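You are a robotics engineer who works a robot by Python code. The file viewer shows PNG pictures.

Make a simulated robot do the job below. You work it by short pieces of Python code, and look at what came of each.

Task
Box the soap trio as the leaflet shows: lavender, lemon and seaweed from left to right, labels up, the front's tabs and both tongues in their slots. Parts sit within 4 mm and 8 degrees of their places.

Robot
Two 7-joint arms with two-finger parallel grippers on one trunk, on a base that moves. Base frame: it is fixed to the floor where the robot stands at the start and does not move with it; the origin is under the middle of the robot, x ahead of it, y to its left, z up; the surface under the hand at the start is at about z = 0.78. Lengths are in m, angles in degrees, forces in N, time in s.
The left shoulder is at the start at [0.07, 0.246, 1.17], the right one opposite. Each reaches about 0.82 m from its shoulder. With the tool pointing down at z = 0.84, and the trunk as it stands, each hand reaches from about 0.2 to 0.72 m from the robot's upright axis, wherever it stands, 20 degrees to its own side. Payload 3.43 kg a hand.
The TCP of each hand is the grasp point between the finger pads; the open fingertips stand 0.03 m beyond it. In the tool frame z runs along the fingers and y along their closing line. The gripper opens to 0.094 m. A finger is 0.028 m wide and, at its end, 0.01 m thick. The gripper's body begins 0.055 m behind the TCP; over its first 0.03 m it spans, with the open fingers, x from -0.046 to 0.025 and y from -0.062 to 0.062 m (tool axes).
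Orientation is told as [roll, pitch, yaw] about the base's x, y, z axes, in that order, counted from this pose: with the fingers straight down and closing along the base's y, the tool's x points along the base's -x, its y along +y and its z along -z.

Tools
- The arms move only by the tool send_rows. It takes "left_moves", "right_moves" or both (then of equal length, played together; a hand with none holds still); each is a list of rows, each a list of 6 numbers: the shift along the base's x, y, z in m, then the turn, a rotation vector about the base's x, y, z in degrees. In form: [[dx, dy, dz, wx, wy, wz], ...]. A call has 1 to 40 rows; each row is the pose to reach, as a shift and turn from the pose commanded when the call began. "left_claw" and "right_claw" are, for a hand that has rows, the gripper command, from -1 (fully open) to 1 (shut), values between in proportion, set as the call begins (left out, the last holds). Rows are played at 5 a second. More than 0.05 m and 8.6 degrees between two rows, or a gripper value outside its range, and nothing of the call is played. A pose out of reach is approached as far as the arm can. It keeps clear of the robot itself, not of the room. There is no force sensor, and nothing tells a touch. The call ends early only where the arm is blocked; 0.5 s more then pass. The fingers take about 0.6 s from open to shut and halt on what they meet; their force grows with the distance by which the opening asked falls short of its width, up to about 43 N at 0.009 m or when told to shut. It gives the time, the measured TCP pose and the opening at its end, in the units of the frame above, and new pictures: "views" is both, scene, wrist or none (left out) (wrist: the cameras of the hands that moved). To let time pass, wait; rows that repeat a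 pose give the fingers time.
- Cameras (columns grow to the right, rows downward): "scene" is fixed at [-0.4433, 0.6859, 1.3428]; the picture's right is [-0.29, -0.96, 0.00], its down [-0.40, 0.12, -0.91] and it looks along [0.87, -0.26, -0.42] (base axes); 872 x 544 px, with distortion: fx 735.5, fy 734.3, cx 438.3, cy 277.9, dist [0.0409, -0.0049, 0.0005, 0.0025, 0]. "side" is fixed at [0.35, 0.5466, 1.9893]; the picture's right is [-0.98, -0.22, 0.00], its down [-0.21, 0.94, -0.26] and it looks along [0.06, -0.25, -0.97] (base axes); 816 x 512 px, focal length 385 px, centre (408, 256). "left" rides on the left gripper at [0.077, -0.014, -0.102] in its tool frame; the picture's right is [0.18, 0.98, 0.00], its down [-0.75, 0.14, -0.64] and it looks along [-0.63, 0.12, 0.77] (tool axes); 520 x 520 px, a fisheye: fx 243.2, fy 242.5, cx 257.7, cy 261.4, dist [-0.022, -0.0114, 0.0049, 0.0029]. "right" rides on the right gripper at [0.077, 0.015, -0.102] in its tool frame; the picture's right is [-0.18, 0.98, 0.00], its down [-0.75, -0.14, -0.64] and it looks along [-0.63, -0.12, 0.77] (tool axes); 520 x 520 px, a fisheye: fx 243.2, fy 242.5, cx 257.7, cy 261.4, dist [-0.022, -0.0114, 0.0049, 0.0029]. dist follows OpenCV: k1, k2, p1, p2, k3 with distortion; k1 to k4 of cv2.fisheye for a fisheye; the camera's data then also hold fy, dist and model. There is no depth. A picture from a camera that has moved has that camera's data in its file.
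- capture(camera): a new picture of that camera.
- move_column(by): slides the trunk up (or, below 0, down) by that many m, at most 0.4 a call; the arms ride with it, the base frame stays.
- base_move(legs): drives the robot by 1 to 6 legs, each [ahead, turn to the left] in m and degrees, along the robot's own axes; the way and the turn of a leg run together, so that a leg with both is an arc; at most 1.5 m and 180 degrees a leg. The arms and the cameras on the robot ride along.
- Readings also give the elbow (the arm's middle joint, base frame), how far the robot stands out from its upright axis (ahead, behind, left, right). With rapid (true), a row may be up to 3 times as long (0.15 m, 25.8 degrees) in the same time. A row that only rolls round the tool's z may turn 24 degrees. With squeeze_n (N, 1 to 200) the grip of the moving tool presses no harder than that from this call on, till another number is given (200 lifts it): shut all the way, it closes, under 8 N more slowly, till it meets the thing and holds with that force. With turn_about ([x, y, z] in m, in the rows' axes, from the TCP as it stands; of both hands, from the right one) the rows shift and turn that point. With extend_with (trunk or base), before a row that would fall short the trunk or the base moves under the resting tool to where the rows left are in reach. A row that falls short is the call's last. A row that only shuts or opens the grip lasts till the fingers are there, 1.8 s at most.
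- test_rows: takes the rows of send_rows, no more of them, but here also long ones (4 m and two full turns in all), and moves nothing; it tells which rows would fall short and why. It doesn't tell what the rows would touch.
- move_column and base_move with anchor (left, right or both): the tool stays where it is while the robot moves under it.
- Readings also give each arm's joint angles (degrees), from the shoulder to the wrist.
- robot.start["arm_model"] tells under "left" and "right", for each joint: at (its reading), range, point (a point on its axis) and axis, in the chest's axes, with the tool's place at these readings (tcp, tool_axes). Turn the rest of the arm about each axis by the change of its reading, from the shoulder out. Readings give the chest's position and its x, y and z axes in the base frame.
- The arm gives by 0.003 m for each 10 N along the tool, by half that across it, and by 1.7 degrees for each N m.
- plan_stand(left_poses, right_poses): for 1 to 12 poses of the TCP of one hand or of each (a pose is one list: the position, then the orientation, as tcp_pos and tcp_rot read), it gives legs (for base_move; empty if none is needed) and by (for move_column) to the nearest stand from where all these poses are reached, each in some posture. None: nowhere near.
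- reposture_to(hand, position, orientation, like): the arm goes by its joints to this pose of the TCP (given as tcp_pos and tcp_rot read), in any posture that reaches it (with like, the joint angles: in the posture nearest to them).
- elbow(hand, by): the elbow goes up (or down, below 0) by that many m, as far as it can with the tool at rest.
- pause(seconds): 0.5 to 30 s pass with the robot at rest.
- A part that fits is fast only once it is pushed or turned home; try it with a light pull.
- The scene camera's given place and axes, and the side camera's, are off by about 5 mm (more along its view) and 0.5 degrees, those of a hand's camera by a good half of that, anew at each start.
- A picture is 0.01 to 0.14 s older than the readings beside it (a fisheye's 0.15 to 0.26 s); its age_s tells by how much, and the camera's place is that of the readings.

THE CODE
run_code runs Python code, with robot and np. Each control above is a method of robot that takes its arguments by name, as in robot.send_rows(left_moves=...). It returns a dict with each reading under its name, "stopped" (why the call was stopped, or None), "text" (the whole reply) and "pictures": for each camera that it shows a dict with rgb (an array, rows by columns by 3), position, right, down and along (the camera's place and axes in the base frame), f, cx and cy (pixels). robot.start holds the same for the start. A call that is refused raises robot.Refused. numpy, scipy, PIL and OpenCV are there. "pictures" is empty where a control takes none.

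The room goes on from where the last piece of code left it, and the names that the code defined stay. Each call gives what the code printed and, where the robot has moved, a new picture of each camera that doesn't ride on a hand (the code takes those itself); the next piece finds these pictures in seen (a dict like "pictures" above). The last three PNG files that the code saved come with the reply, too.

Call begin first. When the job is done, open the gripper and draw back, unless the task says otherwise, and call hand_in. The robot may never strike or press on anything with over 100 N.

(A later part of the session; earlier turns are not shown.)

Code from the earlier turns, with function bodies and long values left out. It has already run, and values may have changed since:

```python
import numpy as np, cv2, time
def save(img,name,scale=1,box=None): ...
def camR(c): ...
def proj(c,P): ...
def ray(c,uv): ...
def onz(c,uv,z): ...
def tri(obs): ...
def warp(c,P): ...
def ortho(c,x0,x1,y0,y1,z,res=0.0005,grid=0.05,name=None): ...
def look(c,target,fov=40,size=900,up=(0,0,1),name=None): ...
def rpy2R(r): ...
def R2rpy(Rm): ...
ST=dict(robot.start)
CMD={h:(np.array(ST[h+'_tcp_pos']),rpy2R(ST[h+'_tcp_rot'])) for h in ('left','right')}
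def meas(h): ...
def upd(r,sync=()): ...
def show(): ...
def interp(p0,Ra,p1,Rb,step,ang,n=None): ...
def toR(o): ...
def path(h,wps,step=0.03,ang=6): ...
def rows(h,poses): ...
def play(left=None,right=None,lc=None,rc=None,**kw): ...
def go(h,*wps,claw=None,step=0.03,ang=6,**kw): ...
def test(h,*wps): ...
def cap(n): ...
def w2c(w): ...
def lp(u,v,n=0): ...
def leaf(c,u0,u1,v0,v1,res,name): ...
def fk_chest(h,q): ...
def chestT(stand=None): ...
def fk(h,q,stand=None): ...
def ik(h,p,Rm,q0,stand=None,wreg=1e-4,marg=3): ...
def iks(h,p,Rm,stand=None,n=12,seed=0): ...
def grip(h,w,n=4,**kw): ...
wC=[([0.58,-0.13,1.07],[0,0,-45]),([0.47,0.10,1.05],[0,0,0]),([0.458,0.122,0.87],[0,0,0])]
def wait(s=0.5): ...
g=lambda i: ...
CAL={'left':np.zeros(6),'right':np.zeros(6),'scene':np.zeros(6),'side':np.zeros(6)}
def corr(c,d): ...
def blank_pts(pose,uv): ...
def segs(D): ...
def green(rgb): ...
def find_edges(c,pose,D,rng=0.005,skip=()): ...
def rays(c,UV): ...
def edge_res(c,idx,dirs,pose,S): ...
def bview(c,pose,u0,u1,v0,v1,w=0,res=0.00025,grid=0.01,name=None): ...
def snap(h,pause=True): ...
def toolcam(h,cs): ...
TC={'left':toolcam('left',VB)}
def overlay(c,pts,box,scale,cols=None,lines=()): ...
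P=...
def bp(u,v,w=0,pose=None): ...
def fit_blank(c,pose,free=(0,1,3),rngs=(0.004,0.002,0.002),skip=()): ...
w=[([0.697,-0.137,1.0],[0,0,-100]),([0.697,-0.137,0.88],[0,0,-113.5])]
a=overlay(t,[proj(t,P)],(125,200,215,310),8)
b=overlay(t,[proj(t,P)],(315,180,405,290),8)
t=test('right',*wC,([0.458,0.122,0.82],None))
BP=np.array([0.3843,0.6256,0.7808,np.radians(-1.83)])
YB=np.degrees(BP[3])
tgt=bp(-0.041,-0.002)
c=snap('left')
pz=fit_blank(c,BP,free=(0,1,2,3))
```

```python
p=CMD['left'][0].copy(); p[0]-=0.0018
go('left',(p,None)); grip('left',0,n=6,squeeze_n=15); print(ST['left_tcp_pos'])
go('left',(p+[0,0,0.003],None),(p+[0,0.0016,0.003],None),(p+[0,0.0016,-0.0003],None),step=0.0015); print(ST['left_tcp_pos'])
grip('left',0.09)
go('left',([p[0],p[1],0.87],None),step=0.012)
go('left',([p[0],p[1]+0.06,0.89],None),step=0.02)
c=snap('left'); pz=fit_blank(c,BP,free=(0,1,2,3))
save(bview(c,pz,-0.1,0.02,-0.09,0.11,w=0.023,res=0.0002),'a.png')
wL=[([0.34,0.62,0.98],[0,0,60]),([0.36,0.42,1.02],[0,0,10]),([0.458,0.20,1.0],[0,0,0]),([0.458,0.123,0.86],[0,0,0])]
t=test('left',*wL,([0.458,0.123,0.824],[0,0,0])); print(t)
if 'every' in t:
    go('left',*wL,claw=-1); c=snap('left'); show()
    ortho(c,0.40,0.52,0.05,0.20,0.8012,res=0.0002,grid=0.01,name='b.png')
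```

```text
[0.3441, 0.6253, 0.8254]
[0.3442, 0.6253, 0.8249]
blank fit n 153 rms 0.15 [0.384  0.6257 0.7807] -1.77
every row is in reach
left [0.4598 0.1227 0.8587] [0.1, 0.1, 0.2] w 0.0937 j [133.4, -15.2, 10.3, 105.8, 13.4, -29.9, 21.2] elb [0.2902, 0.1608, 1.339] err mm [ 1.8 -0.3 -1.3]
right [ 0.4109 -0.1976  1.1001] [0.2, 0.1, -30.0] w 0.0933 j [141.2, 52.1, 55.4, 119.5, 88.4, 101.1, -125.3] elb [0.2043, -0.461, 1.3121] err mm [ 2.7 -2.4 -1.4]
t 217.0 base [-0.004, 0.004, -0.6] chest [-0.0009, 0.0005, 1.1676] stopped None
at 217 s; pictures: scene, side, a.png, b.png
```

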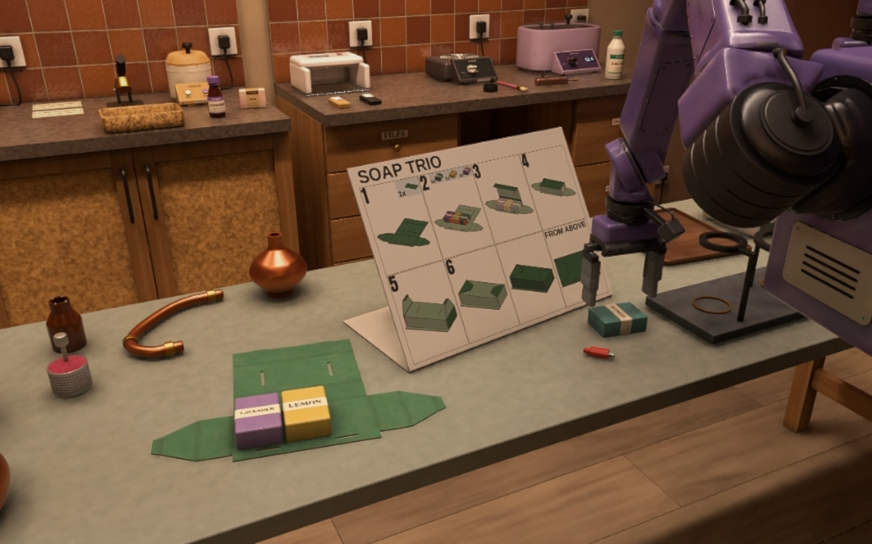

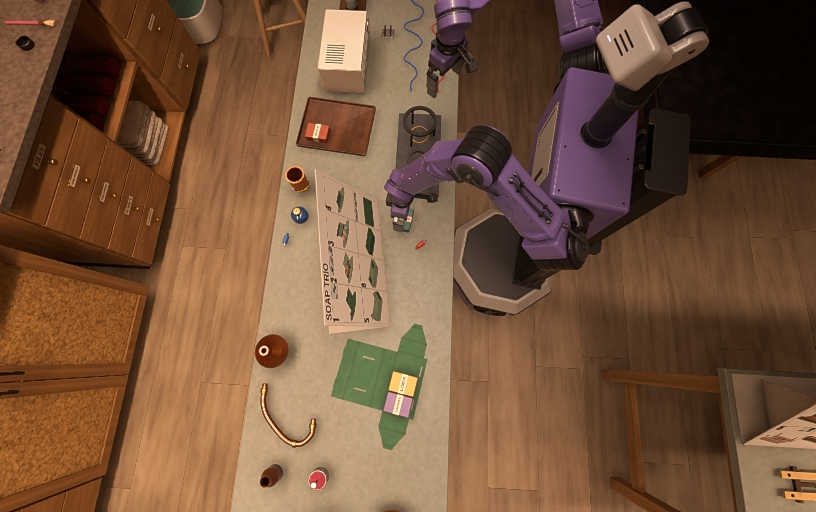

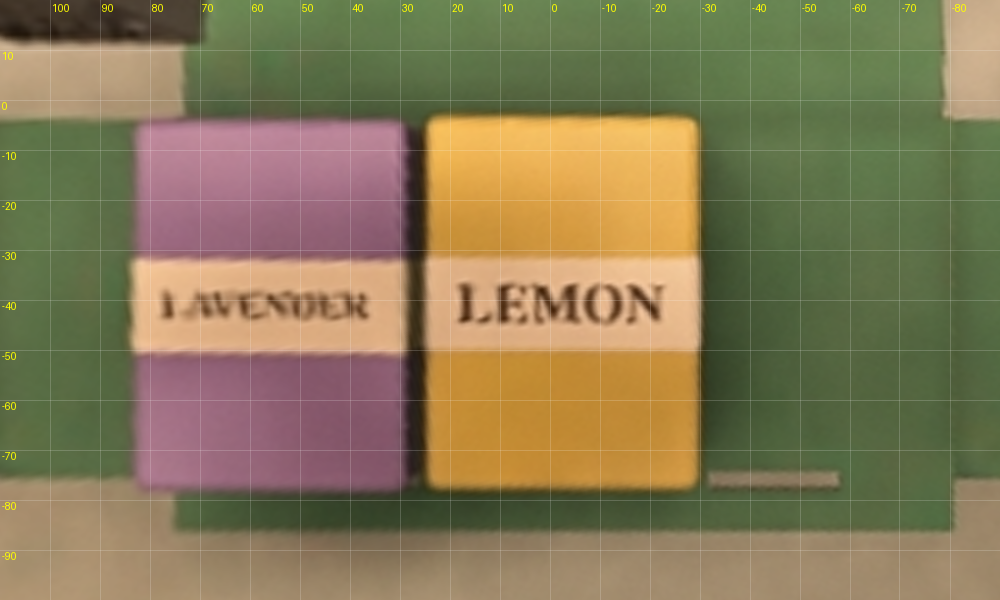

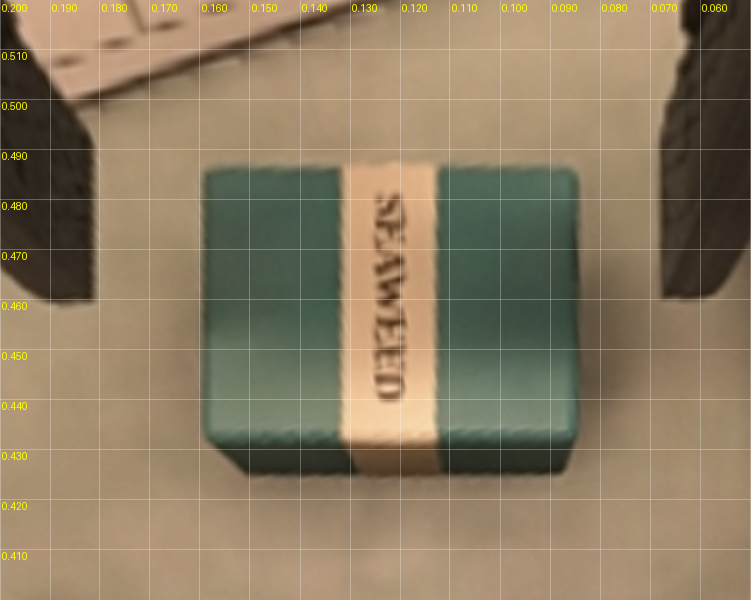

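```python
go('left',([0.4575,0.1222,0.845],[0,0,0.2]),step=0.015)
go('left',([0.4575,0.1222,0.825],None),step=0.01)
grip('left',0,n=6,squeeze_n=20); print(ST['left_width'],ST['left_tcp_pos']); zg=ST['left_tcp_pos'][2]
go('left',([0.4575,0.1222,0.86],None),step=0.012)
tgt=bp(-0.0425,-0.066)
wL=[([0.45,0.14,0.96],None),([0.33,0.40,0.98],[0,0,30]),([tgt[0],tgt[1],0.92],[0,0,90+YB]),([tgt[0],tgt[1],0.86],None)]
t=test('left',*wL,([tgt[0],tgt[1],0.824],None)); print(t)
TCc={'left':corr(TC['left'],CAL['left'])}
def tcp_from_cam(c):
    t=TCc[c['hand']]; Rm=camR(c).T@camR(t); return c['position']-Rm@t['position'],Rm
def to_blank(p,pose):
    d=np.array(p)-pose[:3]; ca,sa=np.cos(pose[3]),np.sin(pose[3]); return np.array([ca*d[0]+sa*d[1],-sa*d[0]+ca*d[1],d[2]])
import io,contextlib
def quiet(f,*a,**k):
    with contextlib.redirect_stdout(io.StringIO()): return f(*a,**k)
def where(h,**k):
    c=snap(h); pz=quiet(fit_blank,c,BP,free=(0,1,2,3),**k); p,Rm=tcp_from_cam(c)
    print('cmd',np.round(to_blank(CMD[h][0],BP)*1000,1),'read',np.round(to_blank(c['tcp'][0],BP)*1000,1),'vis',np.round(to_blank(p,pz)*1000,1))
    return c,pz
if 'every' in t:
    go('left',*wL[:3]); go('left',wL[3],step=0.015); go('left',([tgt[0],tgt[1],0.836],None),step=0.008)
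    c,pz=where('left')
    for d in ([0,-.001,0],[0,-.001,0],[0,-.001,0],[0,.001,0],[0,.001,0],[0,.001,0],[0,0,-.001],[0,0,-.001],[0,0,-.001],[0,0,.001],[.001,0,0],[.001,0,0],[-.001,0,0],[-.001,0,0]):
        go('left',(CMD['left'][0]+d,None)); c,pz=where('left')
    dz=c['tcp'][0][2]-zg-0.0015
    save(np.hstack([bview(c,pz,-0.1,0.02,-0.12,0.03,w=0.023,res=0.0002),bview(c,pz,-0.1,0.02,-0.12,0.03,w=0.023+dz,res=0.0002)]),'a.png')
```

```text
0.0745 [0.4592, 0.1204, 0.8247]
every row is in reach
cmd [-42.5 -66.   55.2] read [-40.1 -65.2  54.6] vis [-40.  -63.7  54.9]
cmd [-42.5 -67.   55.2] read [-39.6 -65.1  54.7] vis [-39.2 -64.7  54.9]
cmd [-42.4 -68.   55.2] read [-39.7 -67.8  55.2] vis [-39.4 -66.1  54.8]
cmd [-42.4 -69.   55.2] read [-39.5 -69.2  53. ] vis [-39.5 -67.   54.2]
cmd [-42.4 -68.   55.2] read [-39.3 -66.4  53.7] vis [-39.1 -65.8  54.8]
cmd [-42.5 -67.   55.2] read [-39.9 -66.8  54.7] vis [-39.8 -65.4  55.2]
cmd [-42.5 -66.   55.2] read [-40.8 -65.7  55.9] vis [-40.3 -63.9  55.6]
cmd [-42.5 -66.   54.2] read [-40.6 -64.8  53.6] vis [-40.3 -63.7  54.7]
cmd [-42.5 -66.   53.2] read [-41.1 -65.3  53.1] vis [-40.  -63.4  53.7]
cmd [-42.5 -66.   52.2] read [-41.6 -65.1  51.3] vis [-40.3 -62.8  52.4]
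cmd [-42.5 -66.   53.2] read [-40.2 -65.8  51.7] vis [-40.4 -63.6  53.1]
cmd [-41.5 -66.   53.2] read [-38.5 -65.5  53. ] vis [-39.3 -63.8  53.5]
cmd [-40.5 -65.9  53.2] read [-38.4 -64.9  53.3] vis [-39.1 -63.5  53. ]
cmd [-41.5 -66.   53.2] read [-38.4 -64.9  53.3] vis [-39.2 -63.5  53. ]
cmd [-42.5 -66.   53.2] read [-40.1 -65.8  52.7] vis [-40.3 -63.7  52.6]
at 245 s; pictures: scene, side, a.png
```

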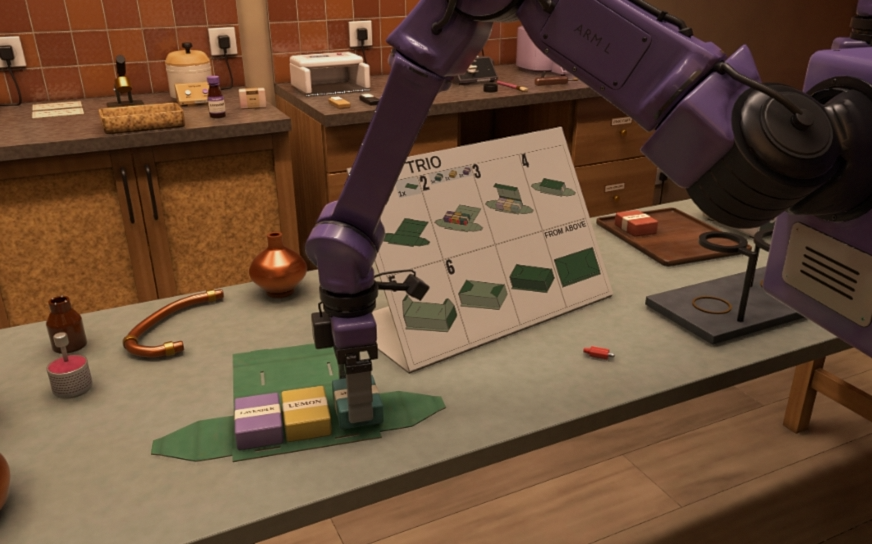

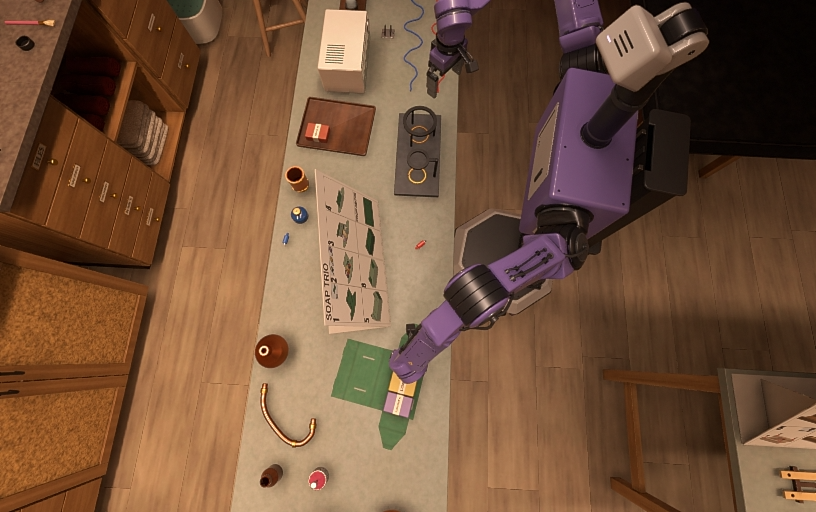

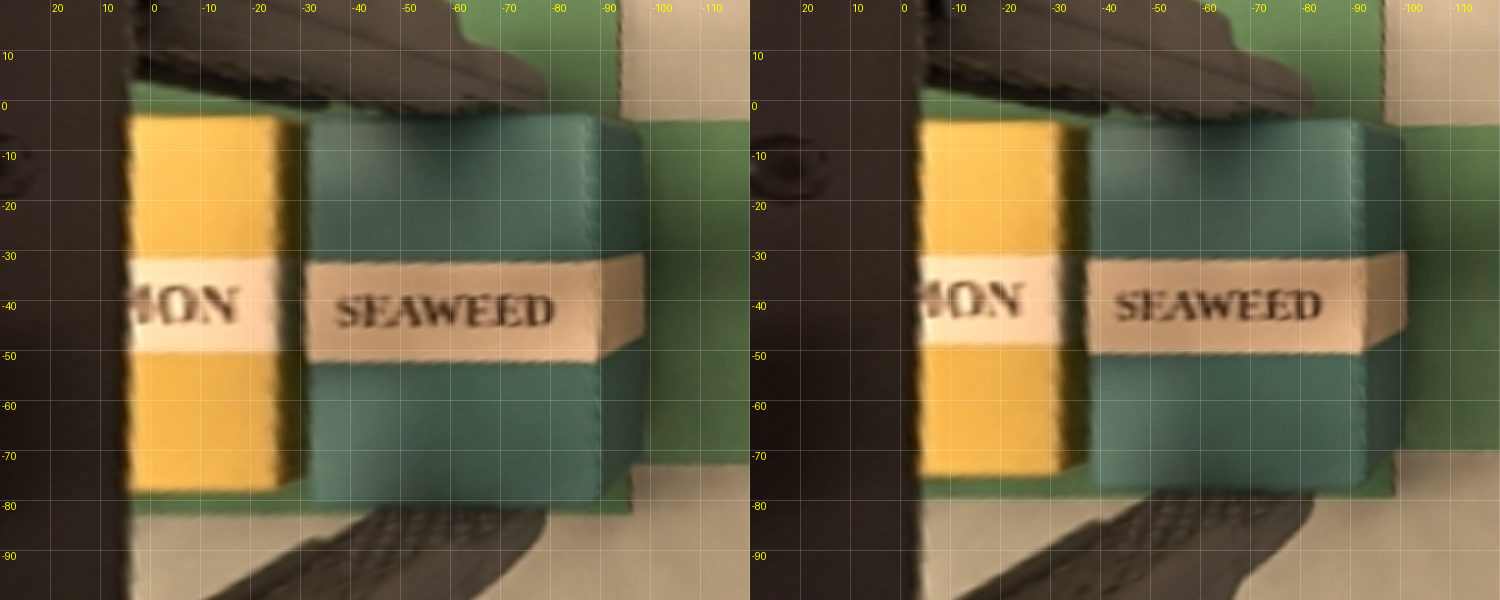

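```python
def bgo(h,u,v,w,o=None,**k): return go(h,(bp(u,v,w),o),**k)
bgo('left',-0.0425,-0.066,0.047,step=0.003)
bgo('left',-0.0425,-0.0555,0.047,step=0.002); c,pz=where('left')
a=bview(c,pz,-0.1,0.02,-0.12,0.03,w=0.024,res=0.0002)
bgo('left',-0.0425,-0.057,0.047); bgo('left',-0.0425,-0.057,0.0445,step=0.0015); c,pz=where('left')
grip('left',0.09)
bgo('left',-0.0425,-0.057,0.09,step=0.012)
bgo('left',-0.0425,0.02,0.12,step=0.02)
c,pz=where('left'); b=bview(c,pz,-0.1,0.02,-0.11,0.11,w=0.024,res=0.0002); V1=c
bgo('left',-0.0425,0.08,0.12,step=0.02)
c,pz=where('left'); b2=bview(c,pz,-0.1,0.02,-0.11,0.11,w=0.024,res=0.0002); V2=c
save(a,'a.png'); save(np.vstack([b,b2]),'b.png')
```

```text
cmd [-42.5 -55.5  47. ] read [-40.7 -54.3  47. ] vis [-40.2 -53.7  46.5]
cmd [-42.5 -57.   44.5] read [-41.8 -56.2  46.3] vis [-40.5 -55.2  45.8]
cmd [-42.5  20.  120. ] read [-40.   18.  120.4] vis [-40.   19.4 119.7]
cmd [-42.5  80.  120. ] read [-39.1  80.6 120.3] vis [-39.7  79.  119.8]
at 256 s; pictures: scene, side, a.png, b.png
```

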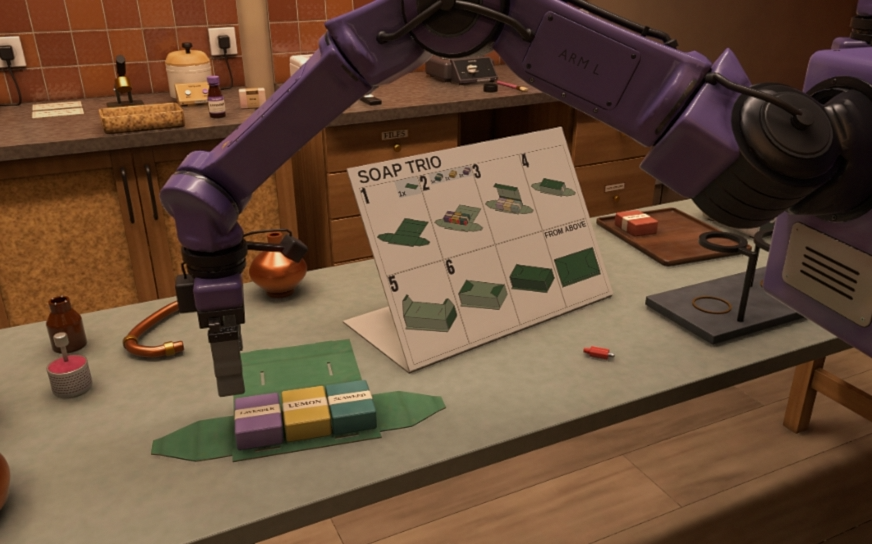

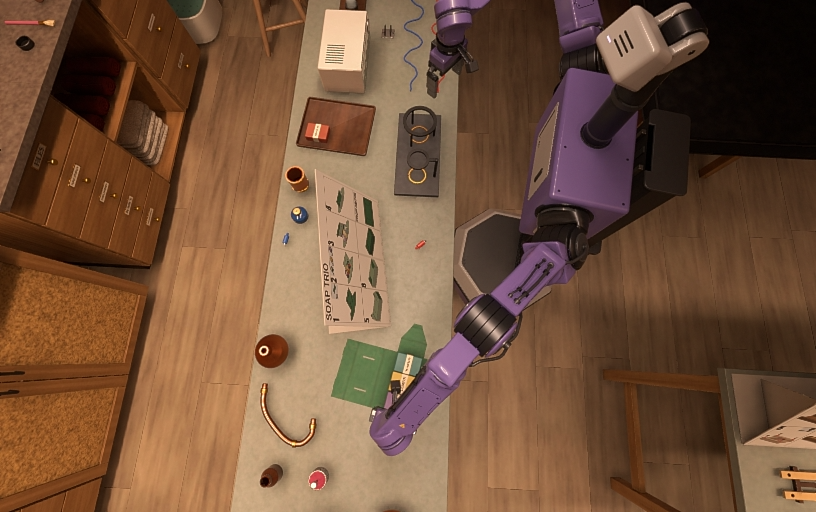

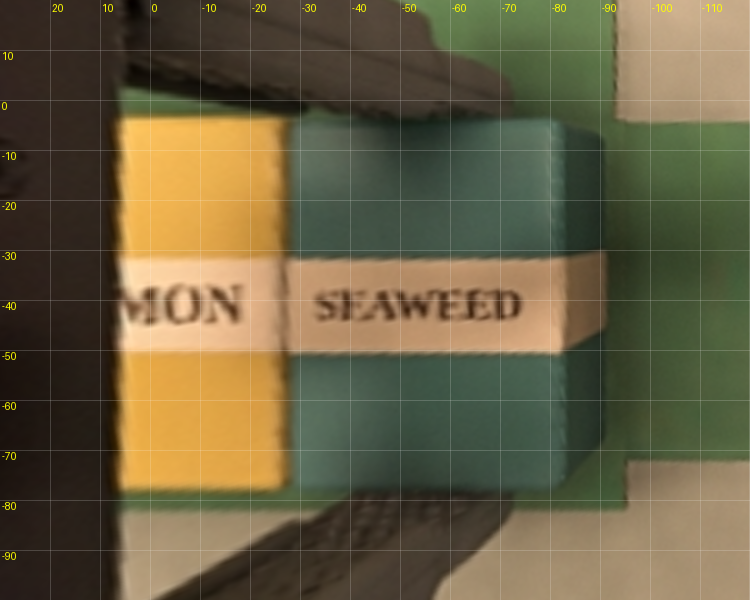

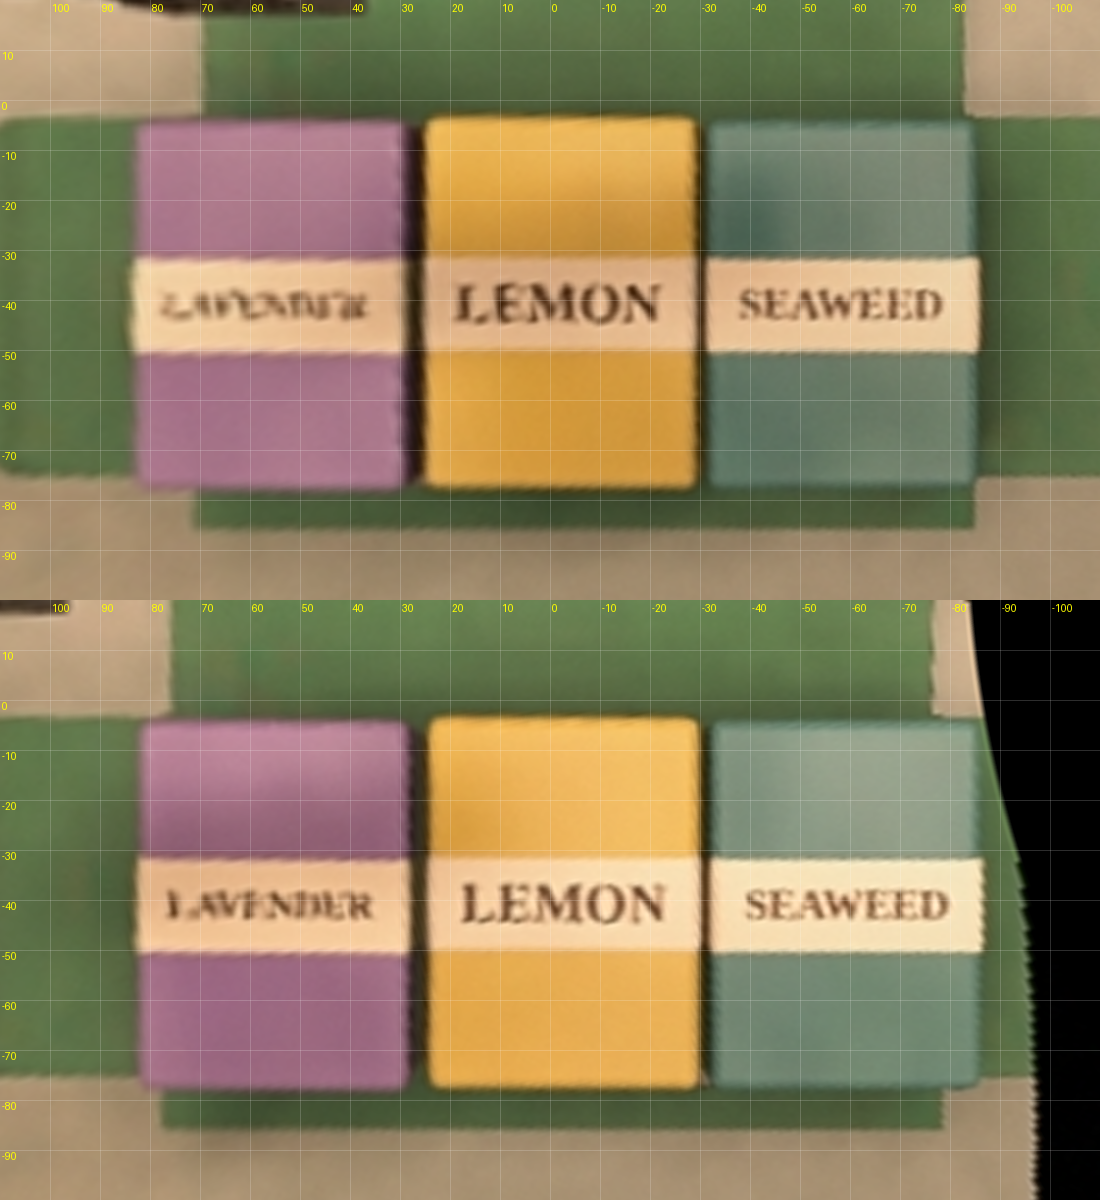

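```python
def vis(h,**k):
    c=snap(h); pz=quiet(fit_blank,c,BP,free=(0,1,2,3),**k); p,Rm=tcp_from_cam(c); return to_blank(p,pz),c,pz
def shift_soap(v,dv,du=0):
    bgo('left',-0.0435,v,0.085,[0,0,90+YB],claw=-1,step=0.02); bgo('left',-0.0435,v,0.047,step=0.01)
    q,_,_=vis('left'); go('left',(CMD['left'][0]+[-0.0412-q[0],0,0],None))
    q0,_,_=vis('left'); grip('left',0,n=6,squeeze_n=15); q0b,_,_=vis('left')
    go('left',(CMD['left'][0]+[0,0,0.003],None),step=0.0015)
    for i in range(3):
        q,_,_=vis('left'); e=np.array([q0b[0]+du-q[0],q0b[1]+dv-q[1],0])
        if np.abs(e).max()<0.0005: break
        go('left',(CMD['left'][0]+e,None),step=0.0015)
    go('left',(CMD['left'][0]-[0,0,0.0033],None),step=0.0015); q1,_,_=vis('left')
    grip('left',0.09); print(np.round(np.array([q0,q0b,q1])*1000,1))
    go('left',(CMD['left'][0]+[0,0,0.04],None),step=0.012)
shift_soap(0.054,0.0022)
shift_soap(-0.003,0.0027,-0.0003)
shift_soap(-0.058,0.0012)
bgo('left',-0.0425,0.08,0.12,step=0.02)
c,pz=where('left'); save(bview(c,pz,-0.1,0.02,-0.11,0.11,w=0.0265,res=0.0002),'a.png')
```

```text
[[-41.6  53.2  46.5]
 [-40.9  53.5  46.6]
 [-41.1  55.   46.7]]
[[-41.6  -2.   47.8]
 [-41.3  -1.7  47.2]
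 [-42.2   0.6  47.3]]
[[-41.1 -55.8  47.1]
 [-41.  -56.   46.9]
 [-40.9 -54.2  46.5]]
cmd [-42.5  80.  120. ] read [-39.3  80.5 119.3] vis [-40.8  78.  118.8]
at 303 s; pictures: scene, side, a.png
```

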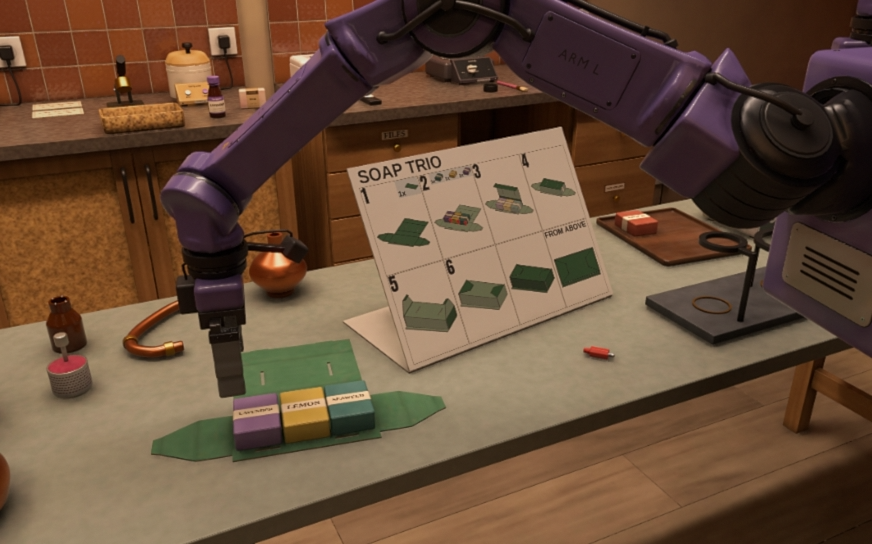

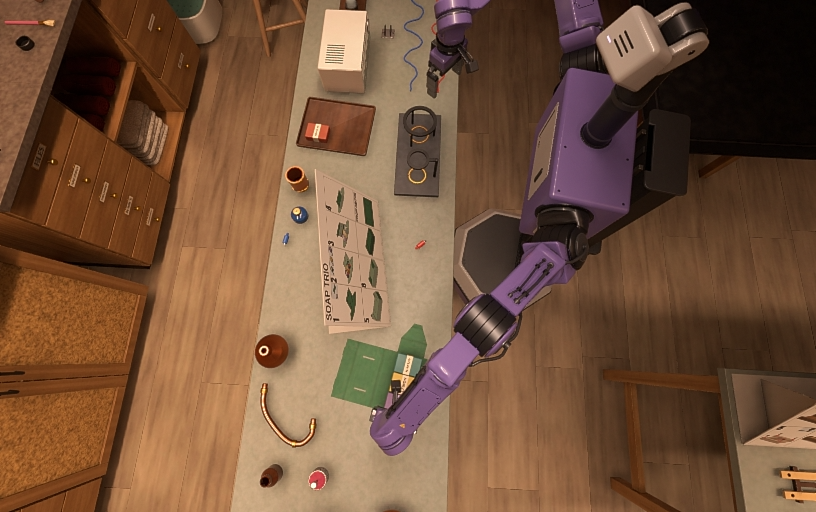

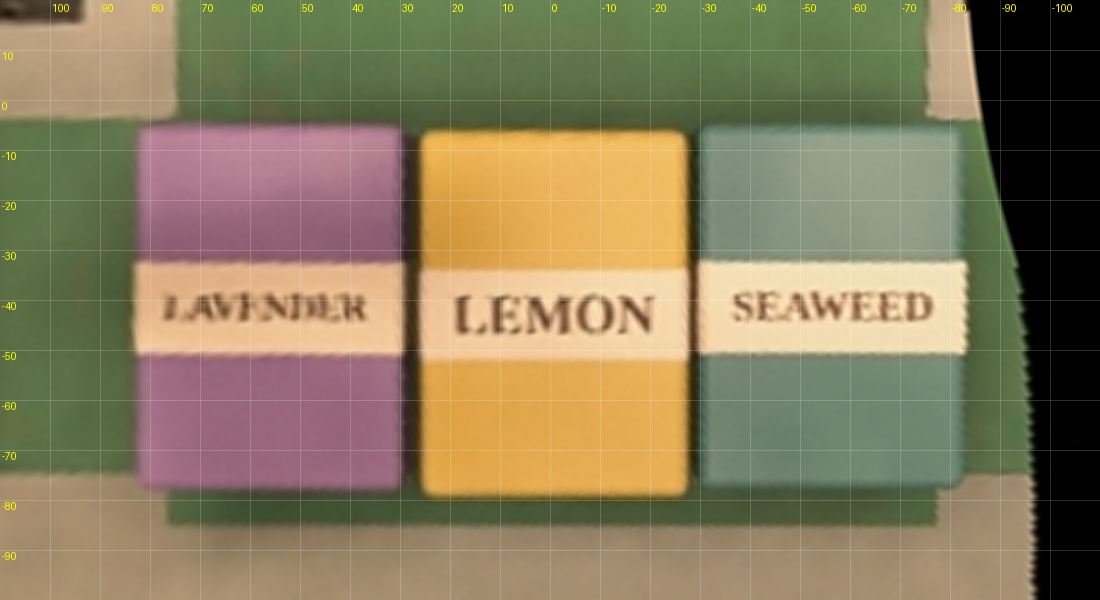

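```python
s_=seen['side']
ortho(s_,-1.2,0.6,-0.8,1.6,0.78,res=0.0025,grid=0.2,name='a.png')
ortho(s_,-1.2,0.6,-0.8,1.6,0.0,res=0.0025,grid=0.2,name='b.png')
print(ST['stands out'])
print(test('left',([0.33,0.62,1.02],[0,0,40]),([0.36,0.33,1.06],[0,0,0])))
print(test('right',([0.38,-0.12,1.08],[0,0,-10])))
```

```text
[0.468, 0.272, 0.768, 0.535]
left hand would fall short: row 6 (row 6: the arm would meet the robot's body; short by 0.009 m and 1.0 degrees; the last pose is in reach with the trunk moved by -0.05 m; with extend_with the robot looks for a place from which the rows are in reach)
every row is in reach
at 303 s; pictures: scene, side, a.png, b.png
```

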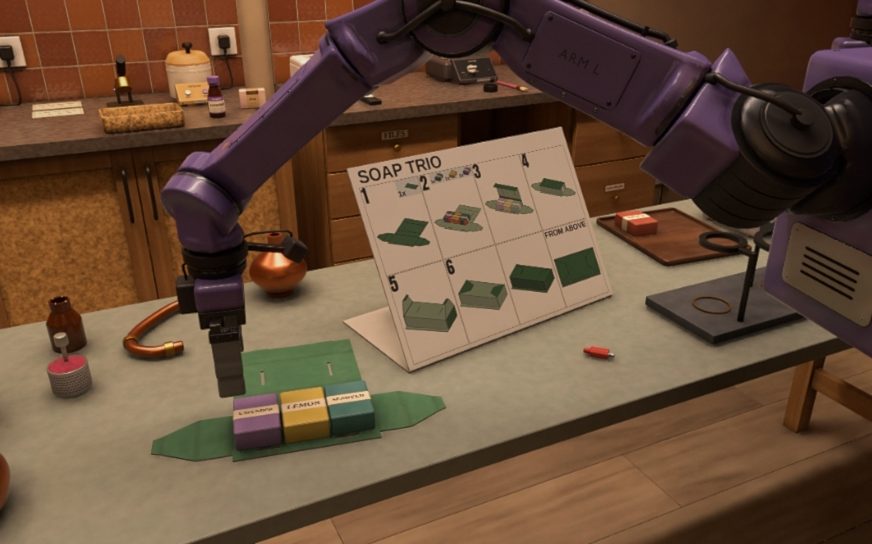

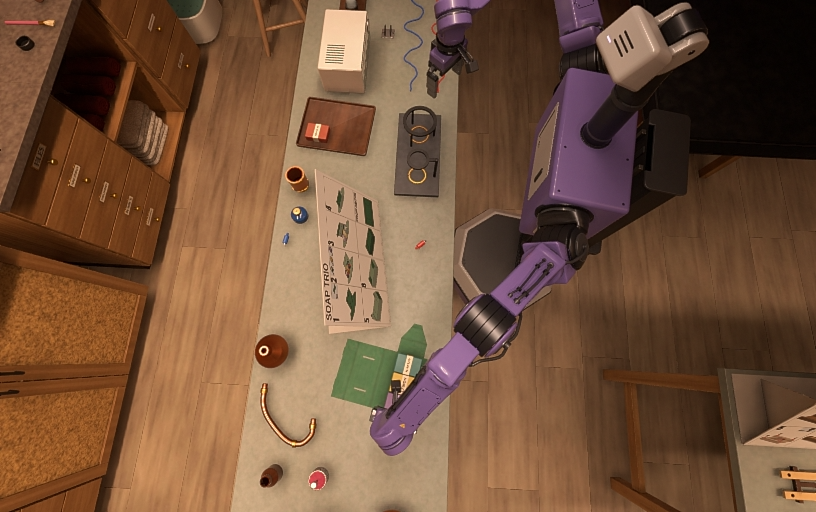

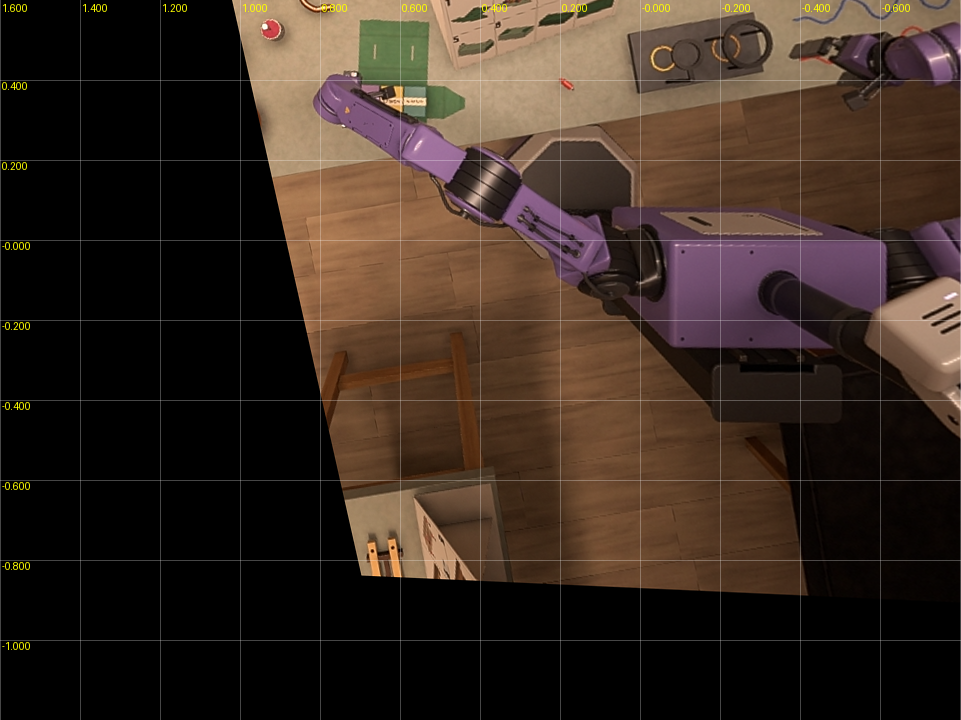

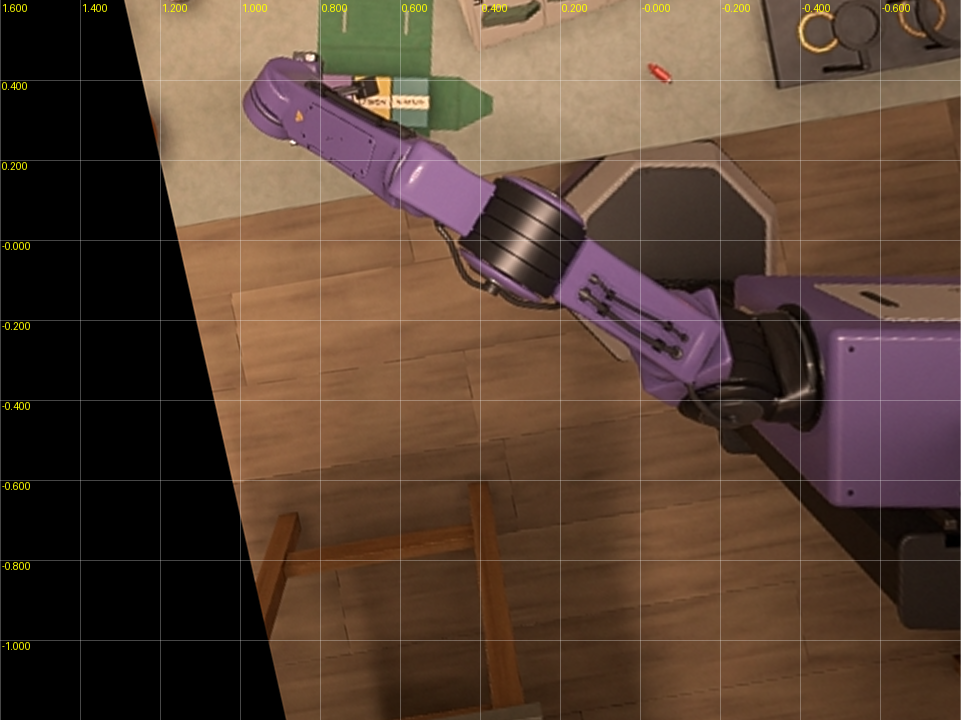

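```python
wl=[([0.34,0.66,1.0],[0,0,60]),([0.40,0.45,1.06],[0,0,15]),([0.44,0.26,1.06],[0,0,0])]
t=test('left',*wl); print(t)
if 'every' in t:
    play(left=path('left',wl),right=path('right',[([0.38,-0.12,1.08],[0,0,-10])]))
    print(ST['stands out'])
    r=upd(robot.base_move(legs=[[0,101.5],[0.63,0],[0,-102.8]]),('left','right')); show(); print(ST['stands out'])
```

```text
every row is in reach
[0.492, 0.272, 0.323, 0.495]
left [0.293  0.8799 1.0589] [0.2, 0.1, 0.0] w 0.0895 j [166.1, -6.2, -5.8, 116.8, 25.1, -58.8, 5.8] elb [0.0203, 0.8339, 1.4405] err mm [0. 0. 0.]
right [0.2345 0.4963 1.0785] [0.0, 0.0, -9.9] w 0.0933 j [135.1, 42.2, 62.5, 123.0, 92.2, 93.4, -128.9] elb [0.0928, 0.1967, 1.3226] err mm [0. 0. 0.]
t 319.9 base [-0.1496, 0.6171, 0.1] chest [-0.1479, 0.6188, 1.168] stopped None
[0.492, 0.272, 0.323, 0.495]
at 320 s; pictures: scene, side
```

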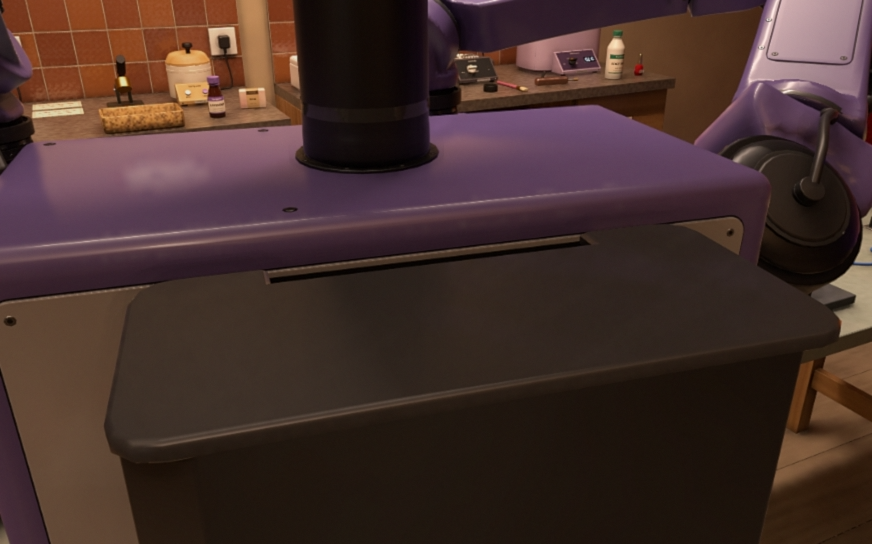

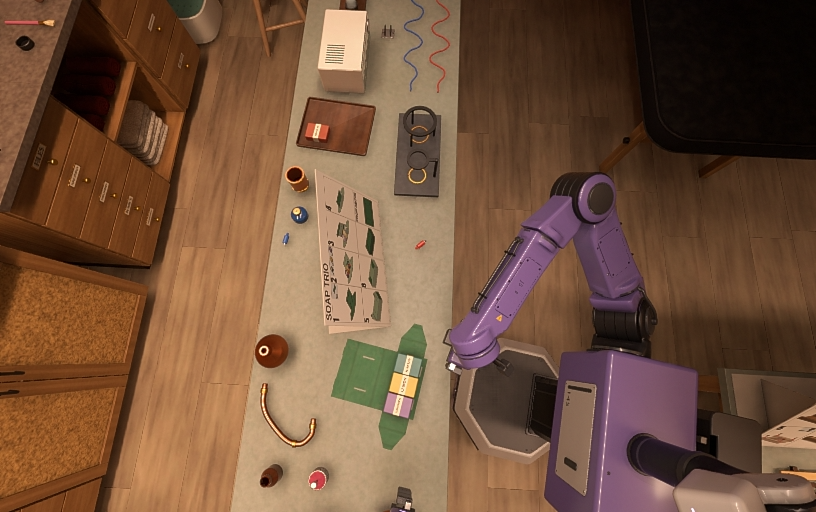

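```python
r=upd(robot.base_move(legs=[[0.09,0]]),('left','right')); show()
cL=snap('left'); save(cL['rgb'],'b.png',2)
VR=[]
for w in [([0.36,0.56,0.98],[0,0,-10]),([0.40,0.60,0.90],[0,0,0]),([0.40,0.62,0.92],[0,-20,0]),([0.42,0.62,0.88],[0,0,-45]),([0.40,0.60,0.88],[0,0,-90]),([0.36,0.56,0.93],[0,0,-90]),([0.38,0.62,0.93],[0,15,-60]),([0.38,0.60,0.90],[0,0,25]),([0.34,0.54,0.98],[0,0,-30])]:
    t=test('right',w)
    if 'every' in t:
        go('right',w); VR.append(snap('right')); print(ST['right_joint angles'])
    else: print(w,t)
ims=[ortho(c,0.27,0.58,0.41,0.84,0.781,res=0.0009) for c in VR]
while len(ims)%3: ims.append(ims[0]*0)
save(np.vstack([np.hstack(ims[i:i+3]) for i in range(0,len(ims),3)]),'a.png')
```

```text
left [0.3824 0.8788 1.0602] [0.2, 0.1, 0.0] w 0.0895 j [166.1, -6.2, -5.7, 116.8, 25.1, -58.8, 5.8] elb [0.1092, 0.8348, 1.442] err mm [0. 0. 0.]
right [0.3241 0.4951 1.078 ] [0.0, -0.1, -9.9] w 0.0933 j [135.1, 42.2, 62.5, 123.0, 92.2, 93.4, -128.8] elb [0.1844, 0.1973, 1.3238] err mm [0. 0. 0.]
t 321.8 base [-0.0609, 0.6181, -0.1] chest [-0.0587, 0.6179, 1.1687] stopped None
[119.5, 26.5, 61.2, 112.8, 87.3, 80.0, -117.6]
[107.3, 14.7, 58.7, 97.1, 84.6, 73.6, -127.0]
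[114.6, 11.0, 56.3, 108.0, 65.6, 67.3, -101.4]
[101.2, 10.9, 61.2, 88.6, 81.7, 75.8, -84.7]
[101.3, 16.2, 62.0, 96.0, 77.8, 76.1, -36.8]
[109.8, 26.9, 62.5, 111.8, 78.1, 79.3, -34.6]
[101.2, 23.5, 69.5, 99.9, 89.2, 74.1, -72.4]
[106.3, 16.9, 60.9, 101.6, 80.9, 75.2, -148.6]
[117.2, 33.1, 63.9, 119.2, 81.5, 83.4, -96.1]
at 344 s; pictures: scene, side, b.png, a.png
```

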